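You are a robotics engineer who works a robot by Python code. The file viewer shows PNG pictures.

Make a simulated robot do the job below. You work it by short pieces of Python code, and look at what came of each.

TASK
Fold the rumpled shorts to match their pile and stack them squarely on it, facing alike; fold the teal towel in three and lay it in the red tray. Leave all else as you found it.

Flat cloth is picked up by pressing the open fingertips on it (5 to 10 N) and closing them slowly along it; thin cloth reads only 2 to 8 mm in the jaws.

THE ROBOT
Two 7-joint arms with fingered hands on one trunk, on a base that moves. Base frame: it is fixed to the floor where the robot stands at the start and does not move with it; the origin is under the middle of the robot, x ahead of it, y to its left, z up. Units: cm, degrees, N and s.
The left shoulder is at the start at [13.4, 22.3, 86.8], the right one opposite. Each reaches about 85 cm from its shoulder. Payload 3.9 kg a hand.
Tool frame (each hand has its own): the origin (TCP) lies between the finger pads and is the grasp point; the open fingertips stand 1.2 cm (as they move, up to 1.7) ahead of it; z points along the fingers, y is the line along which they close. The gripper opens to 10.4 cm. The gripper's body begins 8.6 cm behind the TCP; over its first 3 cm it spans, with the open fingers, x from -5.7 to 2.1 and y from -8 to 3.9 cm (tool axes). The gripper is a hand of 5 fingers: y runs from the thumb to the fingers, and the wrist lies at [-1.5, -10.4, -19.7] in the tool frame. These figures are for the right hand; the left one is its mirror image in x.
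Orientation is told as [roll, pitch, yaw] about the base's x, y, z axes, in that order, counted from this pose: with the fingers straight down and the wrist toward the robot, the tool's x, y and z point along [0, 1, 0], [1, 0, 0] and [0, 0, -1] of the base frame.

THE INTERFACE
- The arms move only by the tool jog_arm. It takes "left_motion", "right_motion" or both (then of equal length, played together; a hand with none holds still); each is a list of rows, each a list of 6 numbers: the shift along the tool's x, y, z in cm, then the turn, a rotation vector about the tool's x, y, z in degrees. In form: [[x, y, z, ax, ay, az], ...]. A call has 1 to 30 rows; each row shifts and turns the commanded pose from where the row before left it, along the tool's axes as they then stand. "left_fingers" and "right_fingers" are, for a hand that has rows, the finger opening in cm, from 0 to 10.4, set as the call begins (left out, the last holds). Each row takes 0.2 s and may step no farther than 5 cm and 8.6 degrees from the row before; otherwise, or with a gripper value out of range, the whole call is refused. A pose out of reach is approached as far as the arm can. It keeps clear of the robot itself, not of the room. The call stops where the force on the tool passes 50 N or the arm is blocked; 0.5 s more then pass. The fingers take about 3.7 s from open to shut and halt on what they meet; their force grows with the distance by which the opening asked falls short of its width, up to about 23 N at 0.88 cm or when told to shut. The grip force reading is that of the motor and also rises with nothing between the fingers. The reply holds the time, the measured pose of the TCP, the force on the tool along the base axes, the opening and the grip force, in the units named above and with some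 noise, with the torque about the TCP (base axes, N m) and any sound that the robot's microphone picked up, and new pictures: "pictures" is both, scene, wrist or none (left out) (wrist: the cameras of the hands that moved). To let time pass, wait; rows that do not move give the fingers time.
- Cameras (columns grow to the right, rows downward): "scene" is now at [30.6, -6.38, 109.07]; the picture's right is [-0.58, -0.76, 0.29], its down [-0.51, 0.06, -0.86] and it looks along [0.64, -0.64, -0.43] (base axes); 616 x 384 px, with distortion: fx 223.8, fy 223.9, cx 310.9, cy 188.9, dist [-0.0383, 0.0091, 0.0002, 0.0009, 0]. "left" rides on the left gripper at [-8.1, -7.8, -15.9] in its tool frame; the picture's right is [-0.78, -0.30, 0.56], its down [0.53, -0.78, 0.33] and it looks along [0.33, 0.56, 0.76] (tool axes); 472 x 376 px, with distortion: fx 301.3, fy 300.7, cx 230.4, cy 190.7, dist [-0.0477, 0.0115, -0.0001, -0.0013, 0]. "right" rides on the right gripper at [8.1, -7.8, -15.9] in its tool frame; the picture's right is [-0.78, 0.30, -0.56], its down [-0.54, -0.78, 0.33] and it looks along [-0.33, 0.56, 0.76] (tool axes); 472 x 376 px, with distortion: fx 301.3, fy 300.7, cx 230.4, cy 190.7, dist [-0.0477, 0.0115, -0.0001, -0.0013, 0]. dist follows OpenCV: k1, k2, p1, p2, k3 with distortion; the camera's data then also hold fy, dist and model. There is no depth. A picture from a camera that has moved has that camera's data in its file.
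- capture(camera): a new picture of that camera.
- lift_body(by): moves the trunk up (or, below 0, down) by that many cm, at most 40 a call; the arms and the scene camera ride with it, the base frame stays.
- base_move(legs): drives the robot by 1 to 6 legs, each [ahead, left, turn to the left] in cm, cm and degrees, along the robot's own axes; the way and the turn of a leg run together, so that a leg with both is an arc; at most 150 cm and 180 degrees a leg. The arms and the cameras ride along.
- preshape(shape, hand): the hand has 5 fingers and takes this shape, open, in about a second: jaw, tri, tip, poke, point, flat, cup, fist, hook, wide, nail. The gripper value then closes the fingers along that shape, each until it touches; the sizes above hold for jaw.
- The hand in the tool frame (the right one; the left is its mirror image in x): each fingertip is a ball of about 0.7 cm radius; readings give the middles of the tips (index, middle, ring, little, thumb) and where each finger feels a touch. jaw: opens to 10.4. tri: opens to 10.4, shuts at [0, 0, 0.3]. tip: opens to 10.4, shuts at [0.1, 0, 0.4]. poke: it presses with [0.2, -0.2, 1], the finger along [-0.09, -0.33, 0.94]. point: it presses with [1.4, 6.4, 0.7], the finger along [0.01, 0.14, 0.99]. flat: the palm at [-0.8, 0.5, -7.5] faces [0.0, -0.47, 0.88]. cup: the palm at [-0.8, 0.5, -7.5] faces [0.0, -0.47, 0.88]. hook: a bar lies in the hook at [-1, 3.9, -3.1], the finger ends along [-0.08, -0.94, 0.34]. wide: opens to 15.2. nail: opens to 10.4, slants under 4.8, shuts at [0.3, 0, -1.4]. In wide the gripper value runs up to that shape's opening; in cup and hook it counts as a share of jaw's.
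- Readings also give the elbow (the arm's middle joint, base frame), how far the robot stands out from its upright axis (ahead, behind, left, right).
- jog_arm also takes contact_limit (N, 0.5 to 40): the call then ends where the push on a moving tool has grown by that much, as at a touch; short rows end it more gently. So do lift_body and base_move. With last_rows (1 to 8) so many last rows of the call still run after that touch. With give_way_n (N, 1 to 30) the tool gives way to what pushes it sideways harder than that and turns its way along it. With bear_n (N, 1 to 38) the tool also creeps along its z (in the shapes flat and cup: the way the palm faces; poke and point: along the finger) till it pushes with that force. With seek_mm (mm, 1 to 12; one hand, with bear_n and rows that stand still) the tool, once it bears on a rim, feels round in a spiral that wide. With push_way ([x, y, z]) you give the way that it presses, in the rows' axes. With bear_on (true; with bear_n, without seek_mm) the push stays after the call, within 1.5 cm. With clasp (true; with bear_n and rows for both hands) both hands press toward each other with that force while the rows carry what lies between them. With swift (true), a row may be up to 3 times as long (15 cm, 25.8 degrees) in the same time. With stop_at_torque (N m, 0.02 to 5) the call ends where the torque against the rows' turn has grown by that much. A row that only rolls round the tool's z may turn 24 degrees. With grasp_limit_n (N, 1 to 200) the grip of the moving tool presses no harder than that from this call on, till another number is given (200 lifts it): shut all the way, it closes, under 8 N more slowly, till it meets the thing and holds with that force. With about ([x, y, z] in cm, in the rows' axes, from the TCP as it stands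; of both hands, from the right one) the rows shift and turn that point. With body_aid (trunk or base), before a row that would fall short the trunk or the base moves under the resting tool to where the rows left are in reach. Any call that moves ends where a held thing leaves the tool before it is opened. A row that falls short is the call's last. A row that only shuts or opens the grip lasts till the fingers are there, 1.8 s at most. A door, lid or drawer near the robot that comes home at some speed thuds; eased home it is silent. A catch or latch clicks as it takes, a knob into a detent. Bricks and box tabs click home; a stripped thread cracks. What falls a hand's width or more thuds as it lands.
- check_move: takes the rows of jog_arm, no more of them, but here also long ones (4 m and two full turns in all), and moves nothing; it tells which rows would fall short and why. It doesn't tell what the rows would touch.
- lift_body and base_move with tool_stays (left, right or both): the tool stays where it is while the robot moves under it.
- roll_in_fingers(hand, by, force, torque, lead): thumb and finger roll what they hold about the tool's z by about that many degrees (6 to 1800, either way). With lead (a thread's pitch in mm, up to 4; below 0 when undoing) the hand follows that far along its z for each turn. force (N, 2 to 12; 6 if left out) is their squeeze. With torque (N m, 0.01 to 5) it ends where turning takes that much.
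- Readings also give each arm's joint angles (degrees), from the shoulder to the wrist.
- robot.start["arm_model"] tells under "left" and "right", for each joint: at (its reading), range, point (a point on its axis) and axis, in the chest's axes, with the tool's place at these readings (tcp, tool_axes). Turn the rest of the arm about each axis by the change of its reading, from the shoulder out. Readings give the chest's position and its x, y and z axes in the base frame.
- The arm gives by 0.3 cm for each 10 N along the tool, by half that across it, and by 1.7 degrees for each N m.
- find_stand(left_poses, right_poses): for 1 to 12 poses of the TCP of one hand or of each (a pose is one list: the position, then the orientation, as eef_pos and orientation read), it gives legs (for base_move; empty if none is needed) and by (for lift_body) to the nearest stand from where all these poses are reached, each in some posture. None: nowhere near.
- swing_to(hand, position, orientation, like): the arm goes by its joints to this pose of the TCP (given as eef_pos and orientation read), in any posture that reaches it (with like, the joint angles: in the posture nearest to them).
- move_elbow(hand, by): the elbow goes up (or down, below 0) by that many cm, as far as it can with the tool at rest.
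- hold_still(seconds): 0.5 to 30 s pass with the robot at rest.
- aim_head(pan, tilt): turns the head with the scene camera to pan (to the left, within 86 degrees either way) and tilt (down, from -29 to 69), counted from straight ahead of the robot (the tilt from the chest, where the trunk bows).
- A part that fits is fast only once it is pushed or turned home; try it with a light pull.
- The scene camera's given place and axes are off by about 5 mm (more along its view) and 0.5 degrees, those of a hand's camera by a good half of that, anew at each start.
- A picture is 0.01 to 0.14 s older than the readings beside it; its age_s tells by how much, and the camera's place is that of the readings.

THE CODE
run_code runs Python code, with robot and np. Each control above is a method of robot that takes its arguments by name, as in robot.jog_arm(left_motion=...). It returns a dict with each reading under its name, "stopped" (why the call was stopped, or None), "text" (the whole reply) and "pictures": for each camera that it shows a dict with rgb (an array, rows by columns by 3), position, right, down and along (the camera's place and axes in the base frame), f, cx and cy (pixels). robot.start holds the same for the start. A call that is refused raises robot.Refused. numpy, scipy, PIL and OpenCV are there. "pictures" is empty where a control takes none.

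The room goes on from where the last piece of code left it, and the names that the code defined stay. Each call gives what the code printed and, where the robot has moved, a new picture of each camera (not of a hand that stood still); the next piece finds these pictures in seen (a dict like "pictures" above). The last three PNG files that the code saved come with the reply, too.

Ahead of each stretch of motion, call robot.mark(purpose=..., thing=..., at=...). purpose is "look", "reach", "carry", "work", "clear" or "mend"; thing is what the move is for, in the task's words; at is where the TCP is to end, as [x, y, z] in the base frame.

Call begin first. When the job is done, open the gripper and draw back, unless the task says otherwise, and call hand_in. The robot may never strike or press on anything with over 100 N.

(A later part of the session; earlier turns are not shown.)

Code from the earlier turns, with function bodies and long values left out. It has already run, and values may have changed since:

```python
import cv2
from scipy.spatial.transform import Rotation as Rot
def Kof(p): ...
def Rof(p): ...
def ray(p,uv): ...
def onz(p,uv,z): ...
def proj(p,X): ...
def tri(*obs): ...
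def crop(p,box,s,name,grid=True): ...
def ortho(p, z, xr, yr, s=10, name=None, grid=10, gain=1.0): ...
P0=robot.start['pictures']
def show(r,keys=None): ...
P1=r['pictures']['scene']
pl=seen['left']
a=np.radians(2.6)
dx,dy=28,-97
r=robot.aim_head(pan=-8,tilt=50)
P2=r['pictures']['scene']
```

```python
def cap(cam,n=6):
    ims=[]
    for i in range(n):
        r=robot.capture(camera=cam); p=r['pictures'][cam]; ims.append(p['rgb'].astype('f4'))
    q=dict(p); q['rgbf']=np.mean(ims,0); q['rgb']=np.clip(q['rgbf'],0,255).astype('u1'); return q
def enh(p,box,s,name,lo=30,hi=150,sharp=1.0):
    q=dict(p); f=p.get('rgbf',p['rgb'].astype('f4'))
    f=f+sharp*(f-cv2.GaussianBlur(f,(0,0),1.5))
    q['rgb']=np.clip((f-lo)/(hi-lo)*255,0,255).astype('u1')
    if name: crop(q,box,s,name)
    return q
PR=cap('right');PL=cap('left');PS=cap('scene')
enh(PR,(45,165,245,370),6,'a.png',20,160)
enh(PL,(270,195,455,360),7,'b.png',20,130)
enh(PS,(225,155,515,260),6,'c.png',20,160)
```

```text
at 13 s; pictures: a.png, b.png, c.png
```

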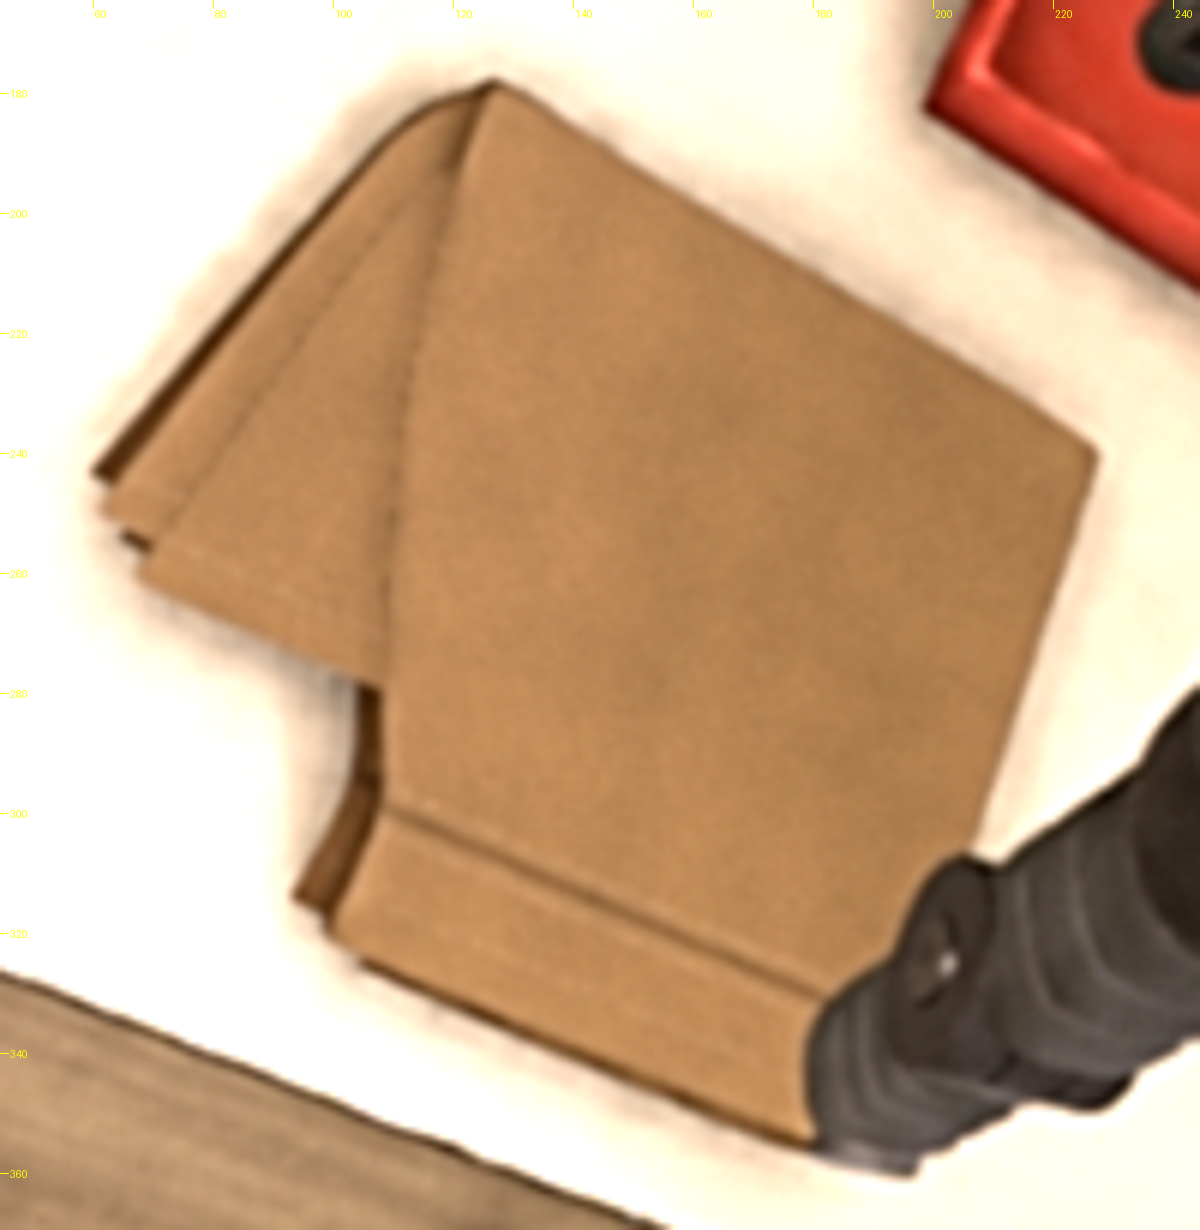

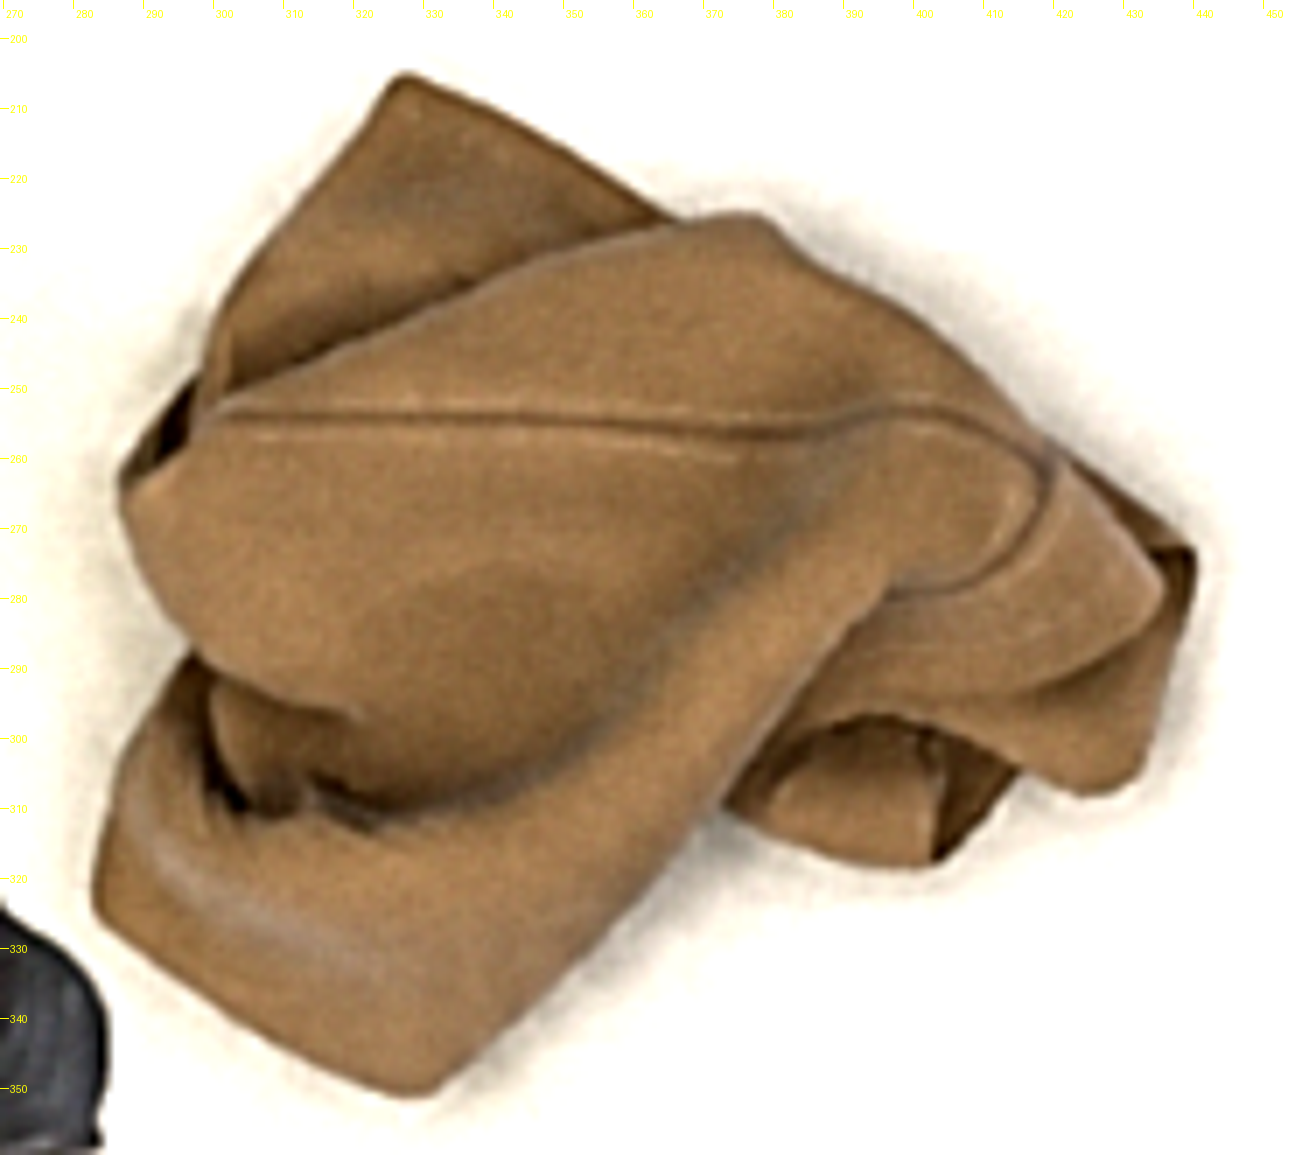

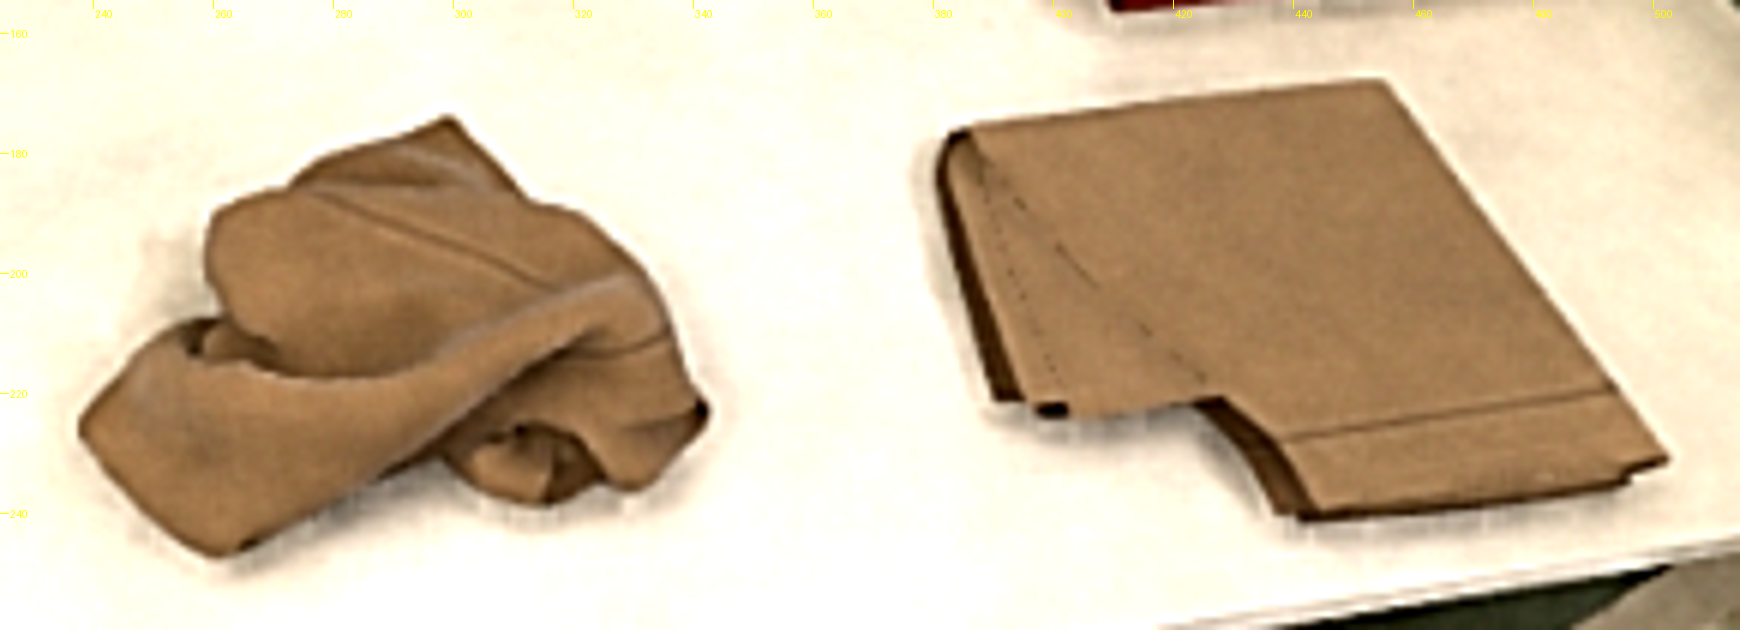

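```python
for n,a,b in [('far left',(127,178.5),(386,175.5)),('far right',(227.5,240),(455,167.5)),('band left seam',(109,298.5),(438,228)),('waist left',(99,320),(444,239.5)),('hem1',(67,260.5),(402,222)),('hem2',(61,249.5),(396,222)),('hem bottom',(60,243),(390,221))]:
    print(n,tri((PR,a),(PS,b)))
for n,a,b in [('far corner',(327,205),(299,173.5)),('right corner',(440,273),(342.5,222.5)),('near',(329,351),(260,247.5)),('left',(283,323),(237.5,226)),('seam l',(300,254),(275,186.5)),('seam r',(396,280),(320,213.5)),('small',(403,317),(315,238.5))]:
    print(n,tri((PL,a),(PS,b)))
q=enh(PR,None,1,None,20,170,0.7)
ortho(q,82,(55,100),(-168,-118),s=24,name='a.png',grid=5)
q=enh(PS,None,1,None,20,170,0.7)
ortho(q,82,(55,100),(-168,-118),s=24,name='b.png',grid=5)
q=enh(PL,None,1,None,20,140,0.7)
ortho(q,83,(55,100),(-118,-68),s=24,name='c.png',grid=5)
```

```text
far left (array([  88.9 , -127.63,   83.26]), [2.4, 1.4])
far right (array([  91.65, -154.55,   83.24]), [2.0, 1.4])
band left seam (array([  67.64, -138.43,   82.16]), [2.8, 1.8])
waist left (array([  63.93, -139.05,   81.69]), [2.4, 1.5])
hem1 (array([  69.75, -128.16,   82.43]), [0.1, 0.1])
hem2 (array([  70.58, -126.41,   81.77]), [2.4, 1.4])
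hem bottom (array([  71.89, -125.43,   80.09]), [1.6, 0.9])
far corner (array([ 94.14, -96.79,  79.65]), [0.1, 0.0])
right corner (array([  72.07, -110.47,   79.66]), [0.6, 0.3])
near (array([ 64.91, -84.87,  79.2 ]), [0.8, 0.5])
left (array([ 72.81, -76.71,  78.88]), [0.1, 0.0])
seam l (array([ 84.14, -88.42,  84.72]), [2.3, 1.5])
seam r (array([  72.94, -103.21,   84.11]), [0.7, 0.4])
small (array([  66.91, -101.23,   79.75]), [0.3, 0.2])
at 13 s; pictures: a.png, b.png, c.png
```

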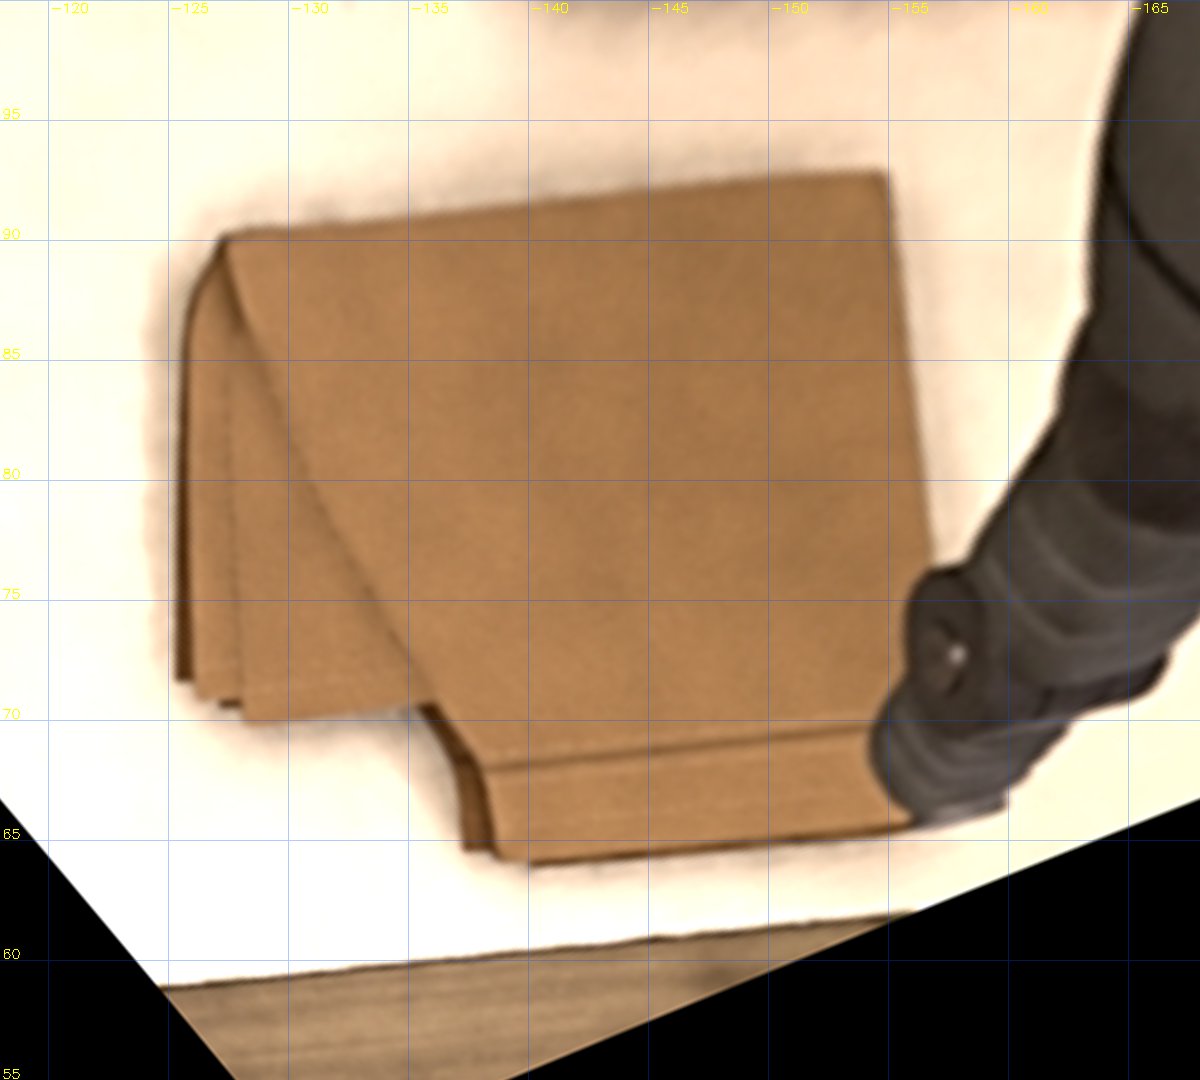

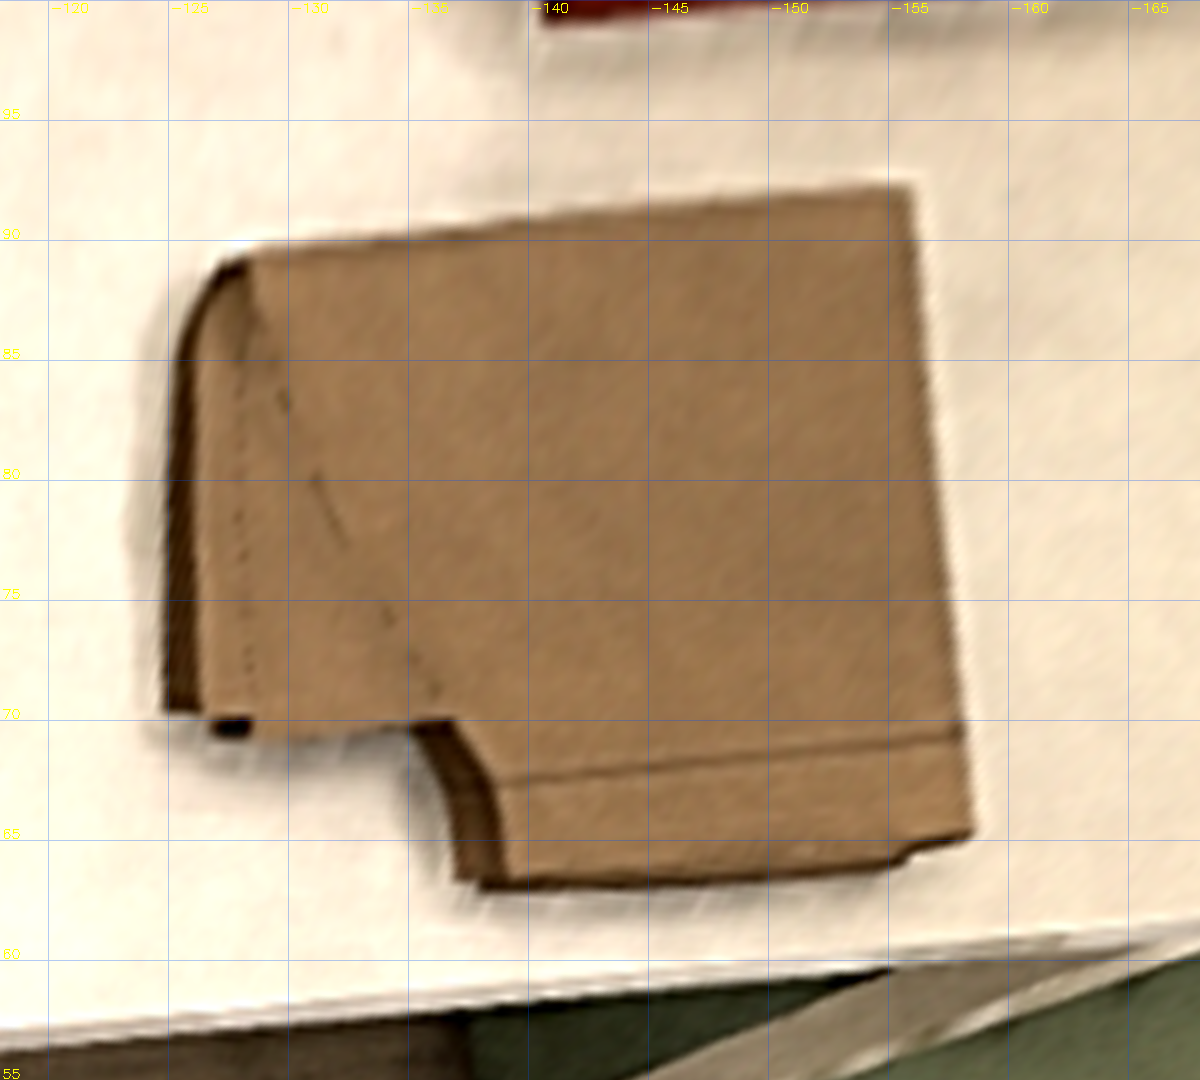

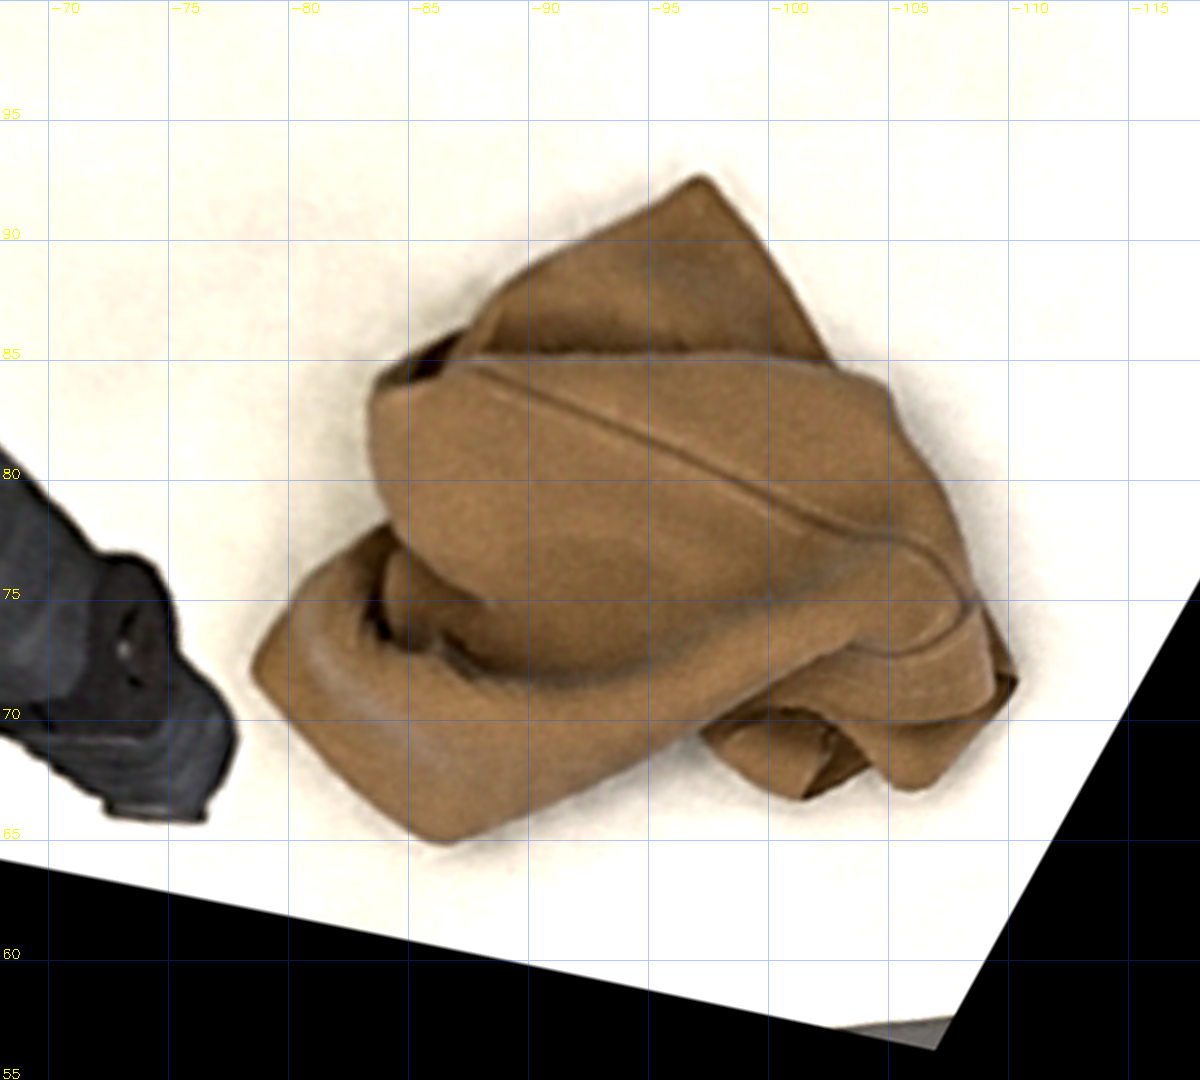

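```python
from scipy.spatial.transform import Slerp
R0=np.array([[0,1,0],[1,0,0],[0,0,-1.]]).T
def Rm(o): return Rot.from_euler('xyz',o,degrees=True).as_matrix()@R0
def Om(R): return Rot.from_matrix(R@R0.T).as_euler('xyz',degrees=True)
def Rz(a): return Rot.from_euler('z',a,degrees=True).as_matrix()
def Rax(ax,a): ax=np.array(ax,float); return Rot.from_rotvec(ax/np.linalg.norm(ax)*np.radians(a)).as_matrix()
def ori(yaw,lean=0,side=0):
    # lean>0: fingers point forward (away from the wrist); side: roll about the forward axis
    return Rz(yaw)@Rax([0,1,0],-lean)@Rax([1,0,0],side)@R0
ST={}
def upd(r):
    ST.update({k:v for k,v in r.items() if k not in('pictures',)}); return r
def now(): return upd(robot.capture(camera='scene'))
def cur(h): return np.array(ST[h+'_eef_pos'],float),Rm(ST[h+'_orientation'])
def to_rows(p,R,poses):
    rows=[]
    for q,Q in poses:
        rows.append([float(v) for v in np.r_[R.T@(q-p),Rot.from_matrix(R.T@Q).as_rotvec(degrees=True)]]); p,R=q,Q
    return rows
def sample(keys,step=4.0,astep=7.5,ease=True,smooth=0.0,start=None):
    # keys: {hand:[(p,R),...]} same length; returns {hand:[(p,R)...]}
    K={}
    for h,l in keys.items():
        p,R=(start or {}).get(h) or cur(h); L=[(p,R)]
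        for q,Q in l: L.append((np.array(q,float),L[-1][1] if Q is None else Q))
        K[h]=L
    m=len(next(iter(K.values())))
    st=np.broadcast_to(step,(m-1,))
    T=[0]
    for i in range(m-1):
        T.append(T[-1]+max(1e-3,max(max(np.linalg.norm(L[i+1][0]-L[i][0])/st[i],np.degrees(Rot.from_matrix(L[i][1].T@L[i+1][1]).magnitude())/astep) for L in K.values())))
    T=np.array(T); tot=T[-1]
    if ease and tot>2:
        n=int(np.ceil(tot+1.4)); w=np.ones(n); w[0]=.45; w[-1]=.35
        if n>5: w[1]=.85; w[-2]=.75
    else:
        n=max(1,int(np.ceil(tot))); w=np.ones(n)
    t=np.cumsum(w)/w.sum()*tot; t[-1]=tot
    out={}
    for h,L in K.items():
        Pk=np.array([a for a,b in L]); sl=Slerp(T,Rot.from_matrix([b for a,b in L]))
        def f(tt): return np.array([np.interp(tt,T,Pk[:,k]) for k in range(3)])
        o=[]
        for tt in t:
            s=min(smooth,tt,tot-tt)
            pp=np.mean([f(tt+d) for d in np.linspace(-s,s,9)],0) if s>0 else f(tt)
            o.append((pp,sl(min(tt,tot)).as_matrix()))
        out[h]=o
    return out
def brief(r=None):
    r=r or ST
    print('t',r['clock'],'stopped',r['stopped'])
    for h in('left','right'):
        print(' ',h,r[h+'_eef_pos'],r[h+'_orientation'],'F',r[h+'_ft_force'],'w',r[h+'_gripper_width'],'g',r[h+'_grip_force'],'J',r[h+'_joint angles'],'elb',r[h+'_elbow'])
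def check(keys,**kw):
    S=sample(keys,**kw); a={h+'_motion':to_rows(*cur(h),S[h]) for h in S}
    n=len(next(iter(a.values())))
    if n>30:
        idx=np.unique(np.linspace(0,n-1,30).round().astype(int)); a={h+'_motion':to_rows(*cur(h),[S[h][i] for i in idx]) for h in S}
    print(n,'rows:',robot.check_move(**a)['text'])
def play(S,fingers=None,**kw):
    rows={h:to_rows(*cur(h),S[h]) for h in S}; n=len(next(iter(rows.values())))
    k=int(np.ceil(n/30)); b=np.linspace(0,n,k+1).round().astype(int)
    for i in range(k):
        a={h+'_motion':rows[h][b[i]:b[i+1]] for h in rows}
        if fingers and i==0: a.update({h+'_fingers':v for h,v in fingers.items()})
        r=upd(robot.jog_arm(**a,**kw))
        if r['stopped']: print('STOP',r['stopped']); break
    return r
def go(keys,fingers=None,step=4.0,astep=7.5,ease=True,smooth=1.0,**kw):
    return play(sample(keys,step,astep,ease,smooth),fingers,**kw)
r=now(); print(r['text'])
upd(r)
```

```text
taken
at 13 s; pictures: none, as the robot has not moved
```

```python
def now(s=0.5): return upd(robot.hold_still(seconds=s))
now(); brief()
TH=5.3
check({'left':[([70,-77,100],ori(TH))],'right':[([72,-117,100],ori(TH))]})
check({'left':[([70,-77,81],ori(TH))],'right':[([72,-117,81],ori(TH))]})
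check({'left':[([85,-87,81],ori(TH))],'right':[([90,-107,81],ori(TH))]})
check({'left':[([100,-77,81],ori(TH))],'right':[([102,-117,81],ori(TH))]})
```

```text
t 13.7 stopped None
  left [71.85, -98.6, 132.05] [0.1, 0.0, 5.4] F [0.0, -0.1, -0.1] w 10.37 g 0.1 J [115.3, 3.8, -62.6, 80.9, 72.1, -113.4, 70.5] elb [56.8, -72.4, 136.0]
  right [67.03, -134.83, 126.52] [0.0, 0.0, 5.5] F [0.1, -0.2, 0.1] w 10.37 g 0.0 J [20.9, 114.3, 11.1, 110.7, 109.7, -75.5, 24.0] elb [31.6, -149.8, 135.3]
12 rows: every row is in reach
left fingertips at the last pose, as now bent (base frame): [[75.7, -77.0, 99.7], [75.7, -75.3, 99.6], [75.6, -73.6, 100.0], [75.2, -72.1, 101.9], [64.0, -77.5, 99.8]]
right fingertips at the last pose, as now bent (base frame): [[77.7, -115.8, 99.8], [78.0, -117.4, 99.7], [78.1, -119.1, 100.1], [78.1, -120.6, 102.0], [66.1, -117.4, 99.9]]
16 rows: right hand would fall short: row 15, 16 (row 15: joint 1, 2 at its end (1 is at the shoulder); short by 2.1 cm and 0.0 degrees; another posture of the arm reaches the last pose; with body_aid the robot looks for a place from which the rows are in reach)
left fingertips at the last pose, as now bent (base frame): [[75.7, -77.1, 80.6], [75.6, -75.4, 80.5], [75.6, -73.7, 80.9], [75.1, -72.2, 82.8], [64.0, -77.6, 80.8]]
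right fingertips at the last pose, as now bent (base frame): [[77.7, -115.8, 80.8], [78.0, -117.5, 80.7], [78.1, -119.2, 81.1], [78.1, -120.7, 83.0], [66.1, -117.5, 80.9]]
16 rows: right hand would fall short: row 12, 13, 14, 15, 16 (row 12: joint 1, 2 at its end (1 is at the shoulder); short by 1.4 cm and 0.0 degrees; another posture of the arm reaches the last pose; with body_aid the robot looks for a place from which the rows are in reach)
left fingertips at the last pose, as now bent (base frame): [[90.7, -87.1, 80.7], [90.6, -85.4, 80.6], [90.5, -83.7, 80.9], [90.1, -82.2, 82.8], [79.0, -87.5, 80.8]]
right fingertips at the last pose, as now bent (base frame): [[95.7, -105.8, 80.8], [96.0, -107.5, 80.7], [96.1, -109.2, 81.1], [96.1, -110.7, 83.0], [84.1, -107.5, 80.9]]
17 rows: left hand would fall short: row 16, 17 (row 16: the arm is stretched; short by 1.8 cm and 0.0 degrees; the last pose is in reach with the trunk moved by -15.0 cm; with body_aid the robot looks for a place from which the rows are in reach)
right hand would fall short: row 12, 13, 14, 15, 16, 17 (row 12: joint 1, 2 at its end (1 is at the shoulder); short by 0.5 cm and 0.0 degrees; the last pose is in reach with the trunk moved by -15.0 cm; with body_aid the robot looks for a place from which the rows are in reach)
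left fingertips at the last pose, as now bent (base frame): [[105.7, -77.0, 80.6], [105.6, -75.3, 80.5], [105.6, -73.6, 80.9], [105.1, -72.2, 82.8], [94.0, -77.5, 80.7]]
right fingertips at the last pose, as now bent (base frame): [[107.7, -115.8, 80.8], [108.0, -117.4, 80.7], [108.1, -119.1, 81.1], [108.1, -120.7, 83.0], [96.1, -117.4, 80.9]]
at 14 s; pictures: scene
```

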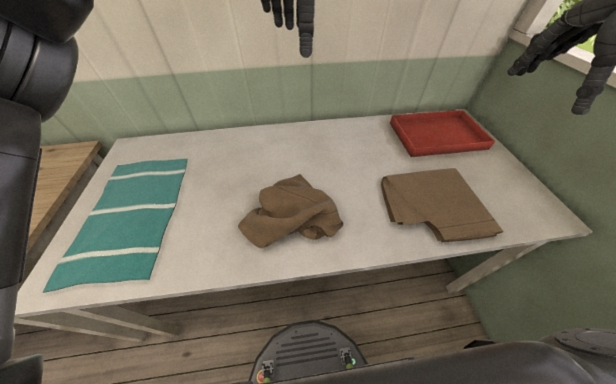

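```python
from scipy.optimize import least_squares
AM=robot.start['arm_model']
def chest(st=None):
    st=st or ST
    return np.array(st['chest position'],float),np.array(st['chest axes'],float).T
def fk(h,q,ch=None):
    m=AM[h]; R=np.eye(3); t=np.zeros(3); pts=[]
    for i in range(7):
        a=np.array(m['axis'][i]); p=np.array(m['point'][i]); pts.append(R@p+t)
        Ri=Rax(a,q[i]-m['at'][i]); t=R@(p-Ri@p)+t; R=R@Ri
    cp,cR=ch or chest()
    return cR@(R@np.array(m['tcp'])+t)+cp, cR@R@np.array(m['tool_axes']).T, np.array(pts)@cR.T+cp
for h in('left','right'):
    p,R,pts=fk(h,ST[h+'_joint angles']); print(p,Om(R),pts[3])
def ik(h,p,R,q0,ch=None,wreg=0.01):
    rg=np.array(AM[h]['range']); mid=rg.mean(1); half=(rg[:,1]-rg[:,0])/2
    def f(q):
        pp,RR,_=fk(h,q,ch)
        return np.r_[pp-p,0.3*Rot.from_matrix(RR@R.T).as_rotvec(degrees=True),wreg*10*((q-mid)/half)**3]
    s=least_squares(f,np.clip(q0,rg[:,0]+1,rg[:,1]-1),bounds=(rg[:,0],rg[:,1]))
    return s.x,np.linalg.norm(s.fun[:6])
rng=np.random.default_rng(0)
for h,p in(('left',[72,-77,95]),('right',[72,-117,95]),('left',[75,-85,81]),('right',[75,-108,81])):
    sols=[]
    rg=np.array(AM[h]['range'])
    for k in range(12):
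        q,e=ik(h,np.array(p,float),ori(TH),rg[:,0]+rng.random(7)*(rg[:,1]-rg[:,0]))
        if e<.3 and not any(np.abs(q-s).max()<25 for s in sols): sols.append(q); print(h,p,q.round(0),fk(h,q)[2][3].round(0))
```

```text
[ 71.66 -98.42 132.14] [-0.08 -0.02  5.5 ] [ 56.65 -72.48 135.99]
[  66.79 -134.68  126.62] [-0.06 -0.12  5.46] [  31.36 -149.87  135.16]
left [72, -77, 95] [ 75.  50. -85. 121.  42. -78.  74.] [ 47. -50. 116.]
left [72, -77, 95] [-63. 142.  44. 121.  48. -53. 101.] [ 50. -54. 132.]
left [72, -77, 95] [  86.   50.  -98.  121. -135.   72. -100.] [ 48. -50. 119.]
right [72, -117, 95] [ 67.  64. -77. 129.  42. -74.  69.] [  49. -147.  115.]
right [72, -117, 95] [  77.   64.  -88.  129. -137.   71. -108.] [  50. -147.  118.]
left [75, -85, 81] [ 49.  30. -74. 100.  19. -75.  70.] [ 48. -59. 102.]
right [75, -108, 81] [ 43.  40. -70. 108.  19. -73.  68.] [  52. -138.  103.]
right [75, -108, 81] [  67.   41. -100.  108. -155.   65.  -93.] [  57. -138.  111.]
right [75, -108, 81] [  8. -21.   6. 108. 164.  75. 168.] [  36. -108.   91.]
at 14 s; pictures: none, as the robot has not moved
```

```python
def handcam(h,p,R):
    c=dict(P0[h]); p0=np.array(robot.start[h+'_eef_pos']); Rr=Rm(robot.start[h+'_orientation'])
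    M=R@Rr.T
    c['position']=np.array(p)+M@(np.array(P0[h]['position'])-p0)
    for k in('right','down','along'): c[k]=M@np.array(P0[h][k])
    return c
heap=np.array([[94,-97,80],[72,-110.5,80],[65,-85,80],[73,-77,80],[84,-88,85],[73,-103,84],[67,-101,80]])
for h,p,y in(('right',[68,-114,102],40),('right',[70,-113,100],50),('right',[70,-110,102],30),('left',[72,-80,102],-25),('left',[74,-82,104],-20),('left',[76,-78,102],-45)):
    c=handcam(h,p,ori(y)); print(h,p,y,c['position'],proj(c,heap).round(0).tolist())
    q,e=ik(h,np.array(p,float),ori(y),[67,64,-77,129,42,-74,69]); print('   ',q.round(0),round(e,2),fk(h,q)[2][3].round(0))
```

```text
right [68, -114, 102] 40 [  56.8  -112.72  117.97] [[227.0, 130.0], [145.0, 243.0], [20.0, 75.0], [67.0, 27.0], [173.0, 70.0], [141.0, 178.0], [80.0, 186.0]]
    [ 73.  69. -69. 132.  70. -64.  30.] 0.0 [  47. -149.  118.]
right [70, -113, 100] 50 [  58.75 -113.69  115.97] [[248.0, 152.0], [143.0, 255.0], [49.0, 68.0], [103.0, 31.0], [201.0, 83.0], [149.0, 185.0], [86.0, 185.0]]
    [ 68.  65. -67. 124.  75. -61.  14.] 0.0 [  49. -148.  116.]
right [70, -110, 102] 30 [  59.19 -106.8   117.97] [[208.0, 134.0], [142.0, 276.0], [-30.0, 116.0], [13.0, 48.0], [141.0, 81.0], [127.0, 212.0], [62.0, 230.0]]
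    [ 81.  59. -79. 130.  61. -70.  49.] 0.0 [  52. -145.  119.]
left [72, -80, 102] -25 [ 61.52 -84.12 117.81] [[287.0, 108.0], [489.0, 72.0], [416.0, 287.0], [313.0, 295.0], [285.0, 168.0], [441.0, 102.0], [488.0, 156.0]]
    [ 81.  52. -77. 118.  65. -67.  38.] 0.0 [ 46. -49. 118.]
left [74, -82, 104] -20 [ 63.92 -87.01 119.81] [[306.0, 123.0], [519.0, 109.0], [421.0, 324.0], [318.0, 318.0], [300.0, 189.0], [466.0, 141.0], [509.0, 198.0]]
    [ 87.  46. -81. 115.  64. -70.  46.] 0.0 [ 49. -51. 120.]
left [76, -78, 102] -45 [ 64.74 -78.28 117.81] [[262.0, 132.0], [432.0, 50.0], [456.0, 252.0], [357.0, 299.0], [285.0, 180.0], [408.0, 80.0], [465.0, 114.0]]
    [ 76.  50. -70. 102.  83. -63.  -0.] 0.0 [ 47. -50. 116.]
at 14 s; pictures: none, as the robot has not moved
```

```python
robot.mark(purpose="reach",thing="rumpled shorts",at=[75,-83,104])
r=go({'left':[([75,-83,104],ori(-38))]},fingers={'left':7})
robot.mark(purpose="reach",thing="rumpled shorts",at=[68,-114,102])
r=upd(robot.swing_to(hand='right',position=[68,-114,102],orientation=[0,0,40],like=[73,69,-69,132,70,-64,30]))
brief()
PR2=cap('right');PL2=cap('left');PS2=cap('scene')
enh(PR2,(0,0,300,300),4,'a.png',15,140)
enh(PL2,(210,40,472,340),4,'b.png',15,125)
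```

```text
t 20.2 stopped None
  left [74.95, -82.93, 104.05] [-0.1, -0.1, -37.9] F [-0.1, 0.1, -0.1] w 6.99 g 0.1 J [82.1, 45.2, -74.6, 108.6, 74.6, -65.5, 20.6] elb [49.6, -51.4, 118.4]
  right [68.03, -114.05, 101.97] [-0.1, 0.1, 39.9] F [-0.1, 0.0, 0.0] w 10.37 g 0.1 J [72.7, 69.5, -69.0, 132.2, 70.4, -64.5, 29.8] elb [47.2, -148.6, 118.1]
at 20 s; pictures: scene, right, left, a.png, b.png
```

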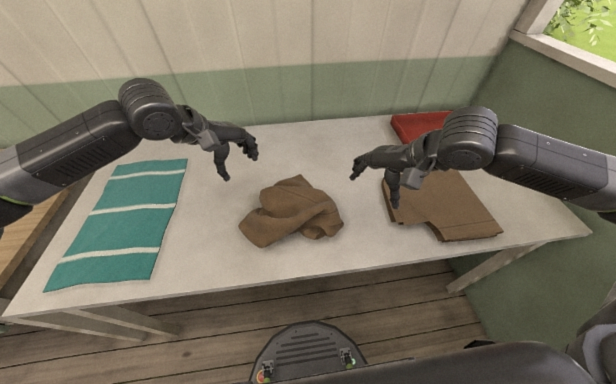

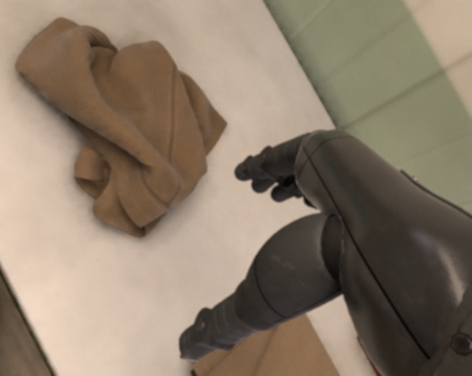

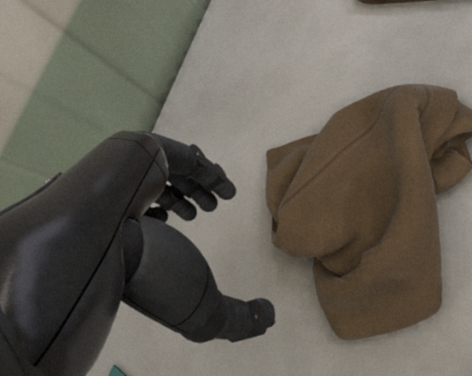

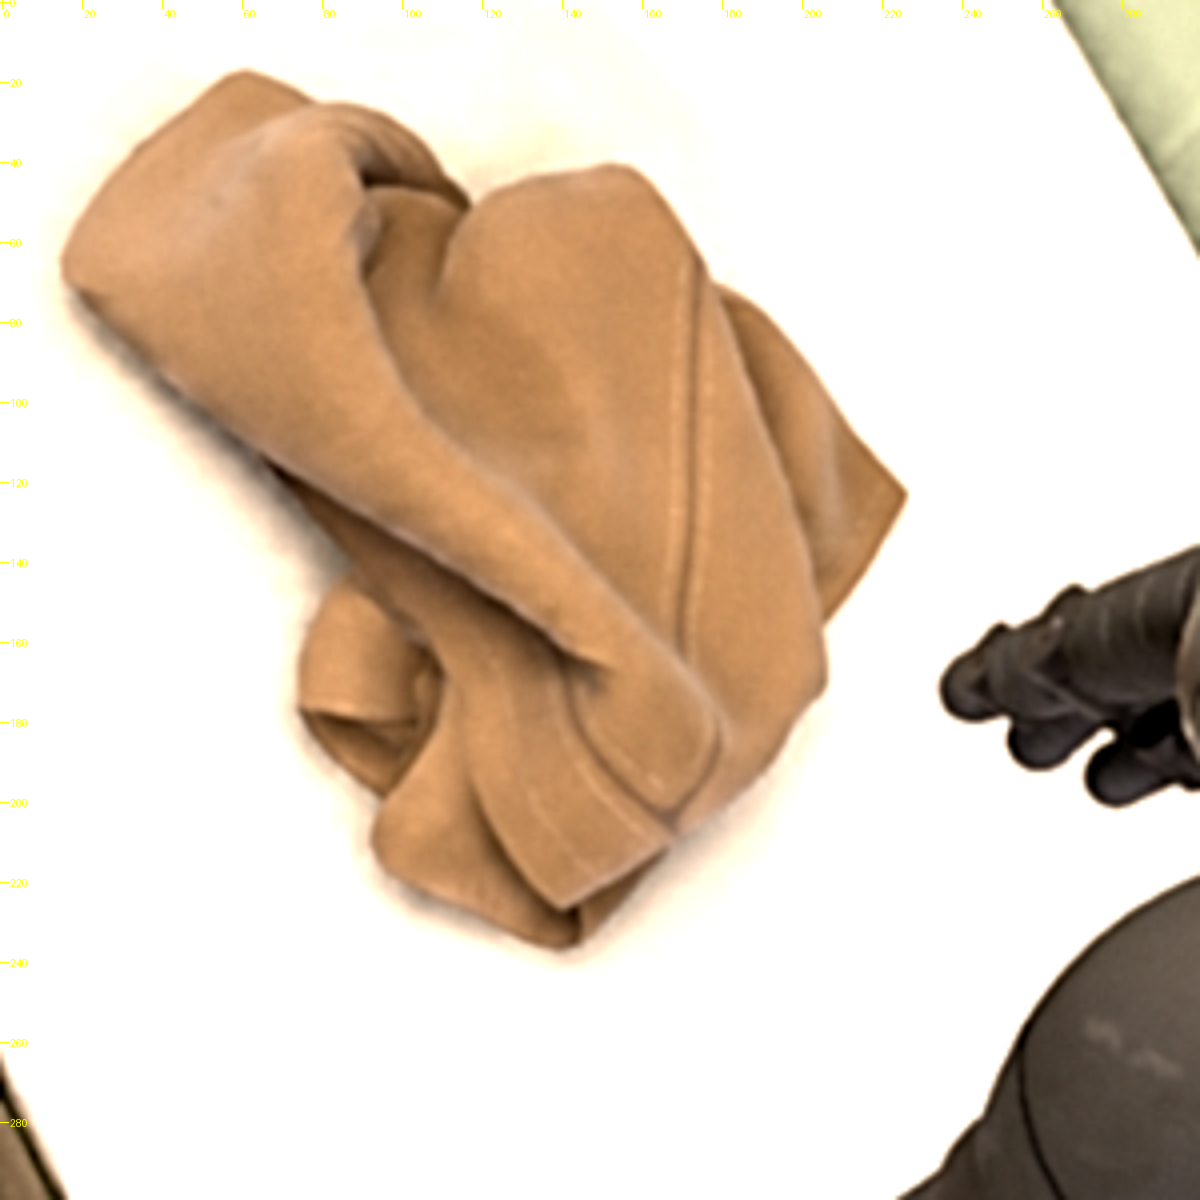

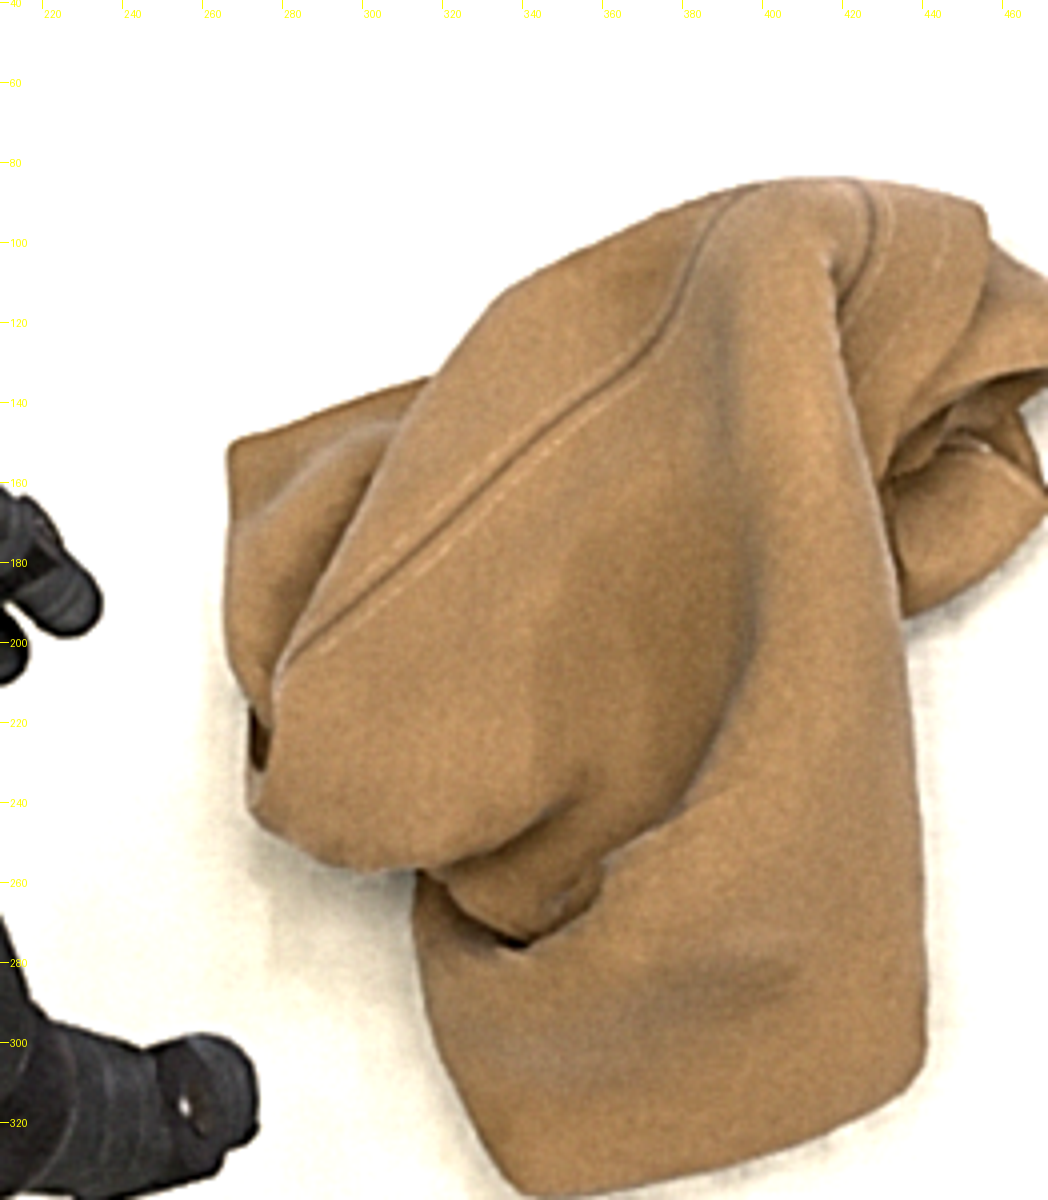

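```python
PR2=cap('right',20);PL2=cap('left',20)
enh(PR2,(60,130,190,245),10,'a.png',15,140,1.5)
enh(PL2,(400,75,472,205),9,'b.png',15,115,1.5)
enh(PL,(365,245,447,325),13,'c.png',15,125,1.5)
for n,o in [('kink',[(PR2,(140.5,226)),(PL2,(455,91)),(PL,(435,279))]),('lower kink',[(PR2,(143,235)),(PL,(440,273)),(PS,(342.5,222.5))]),
 ('loop corner',[(PR2,(74,177)),(PL2,(472,163)),(PL,(403,317))]),('far',[(PR2,(226,123)),(PL2,(266.5,150)),(PL,(327,205))]),('junction',[(PR2,(167,205)),(PL,(419,260))]),('bulge',[(PR2,(93,210)),(PL,(427,307))])]:
    print(n,tri(*o))
```

```text
kink (array([  70.8 , -108.95,   83.5 ]), [1.9, 2.9, 1.8])
lower kink (array([  71.81, -110.12,   80.66]), [4.0, 2.4, 0.9])
loop corner (array([  66.53, -101.03,   82.32]), [4.5, 0.3, 2.8])
far (array([ 93.08, -96.82,  81.62]), [2.2, 0.3, 1.5])
junction (array([  74.39, -108.02,   85.42]), [3.5, 2.4])
bulge (array([  66.94, -105.51,   83.01]), [4.0, 2.5])
at 20 s; pictures: a.png, b.png, c.png
```

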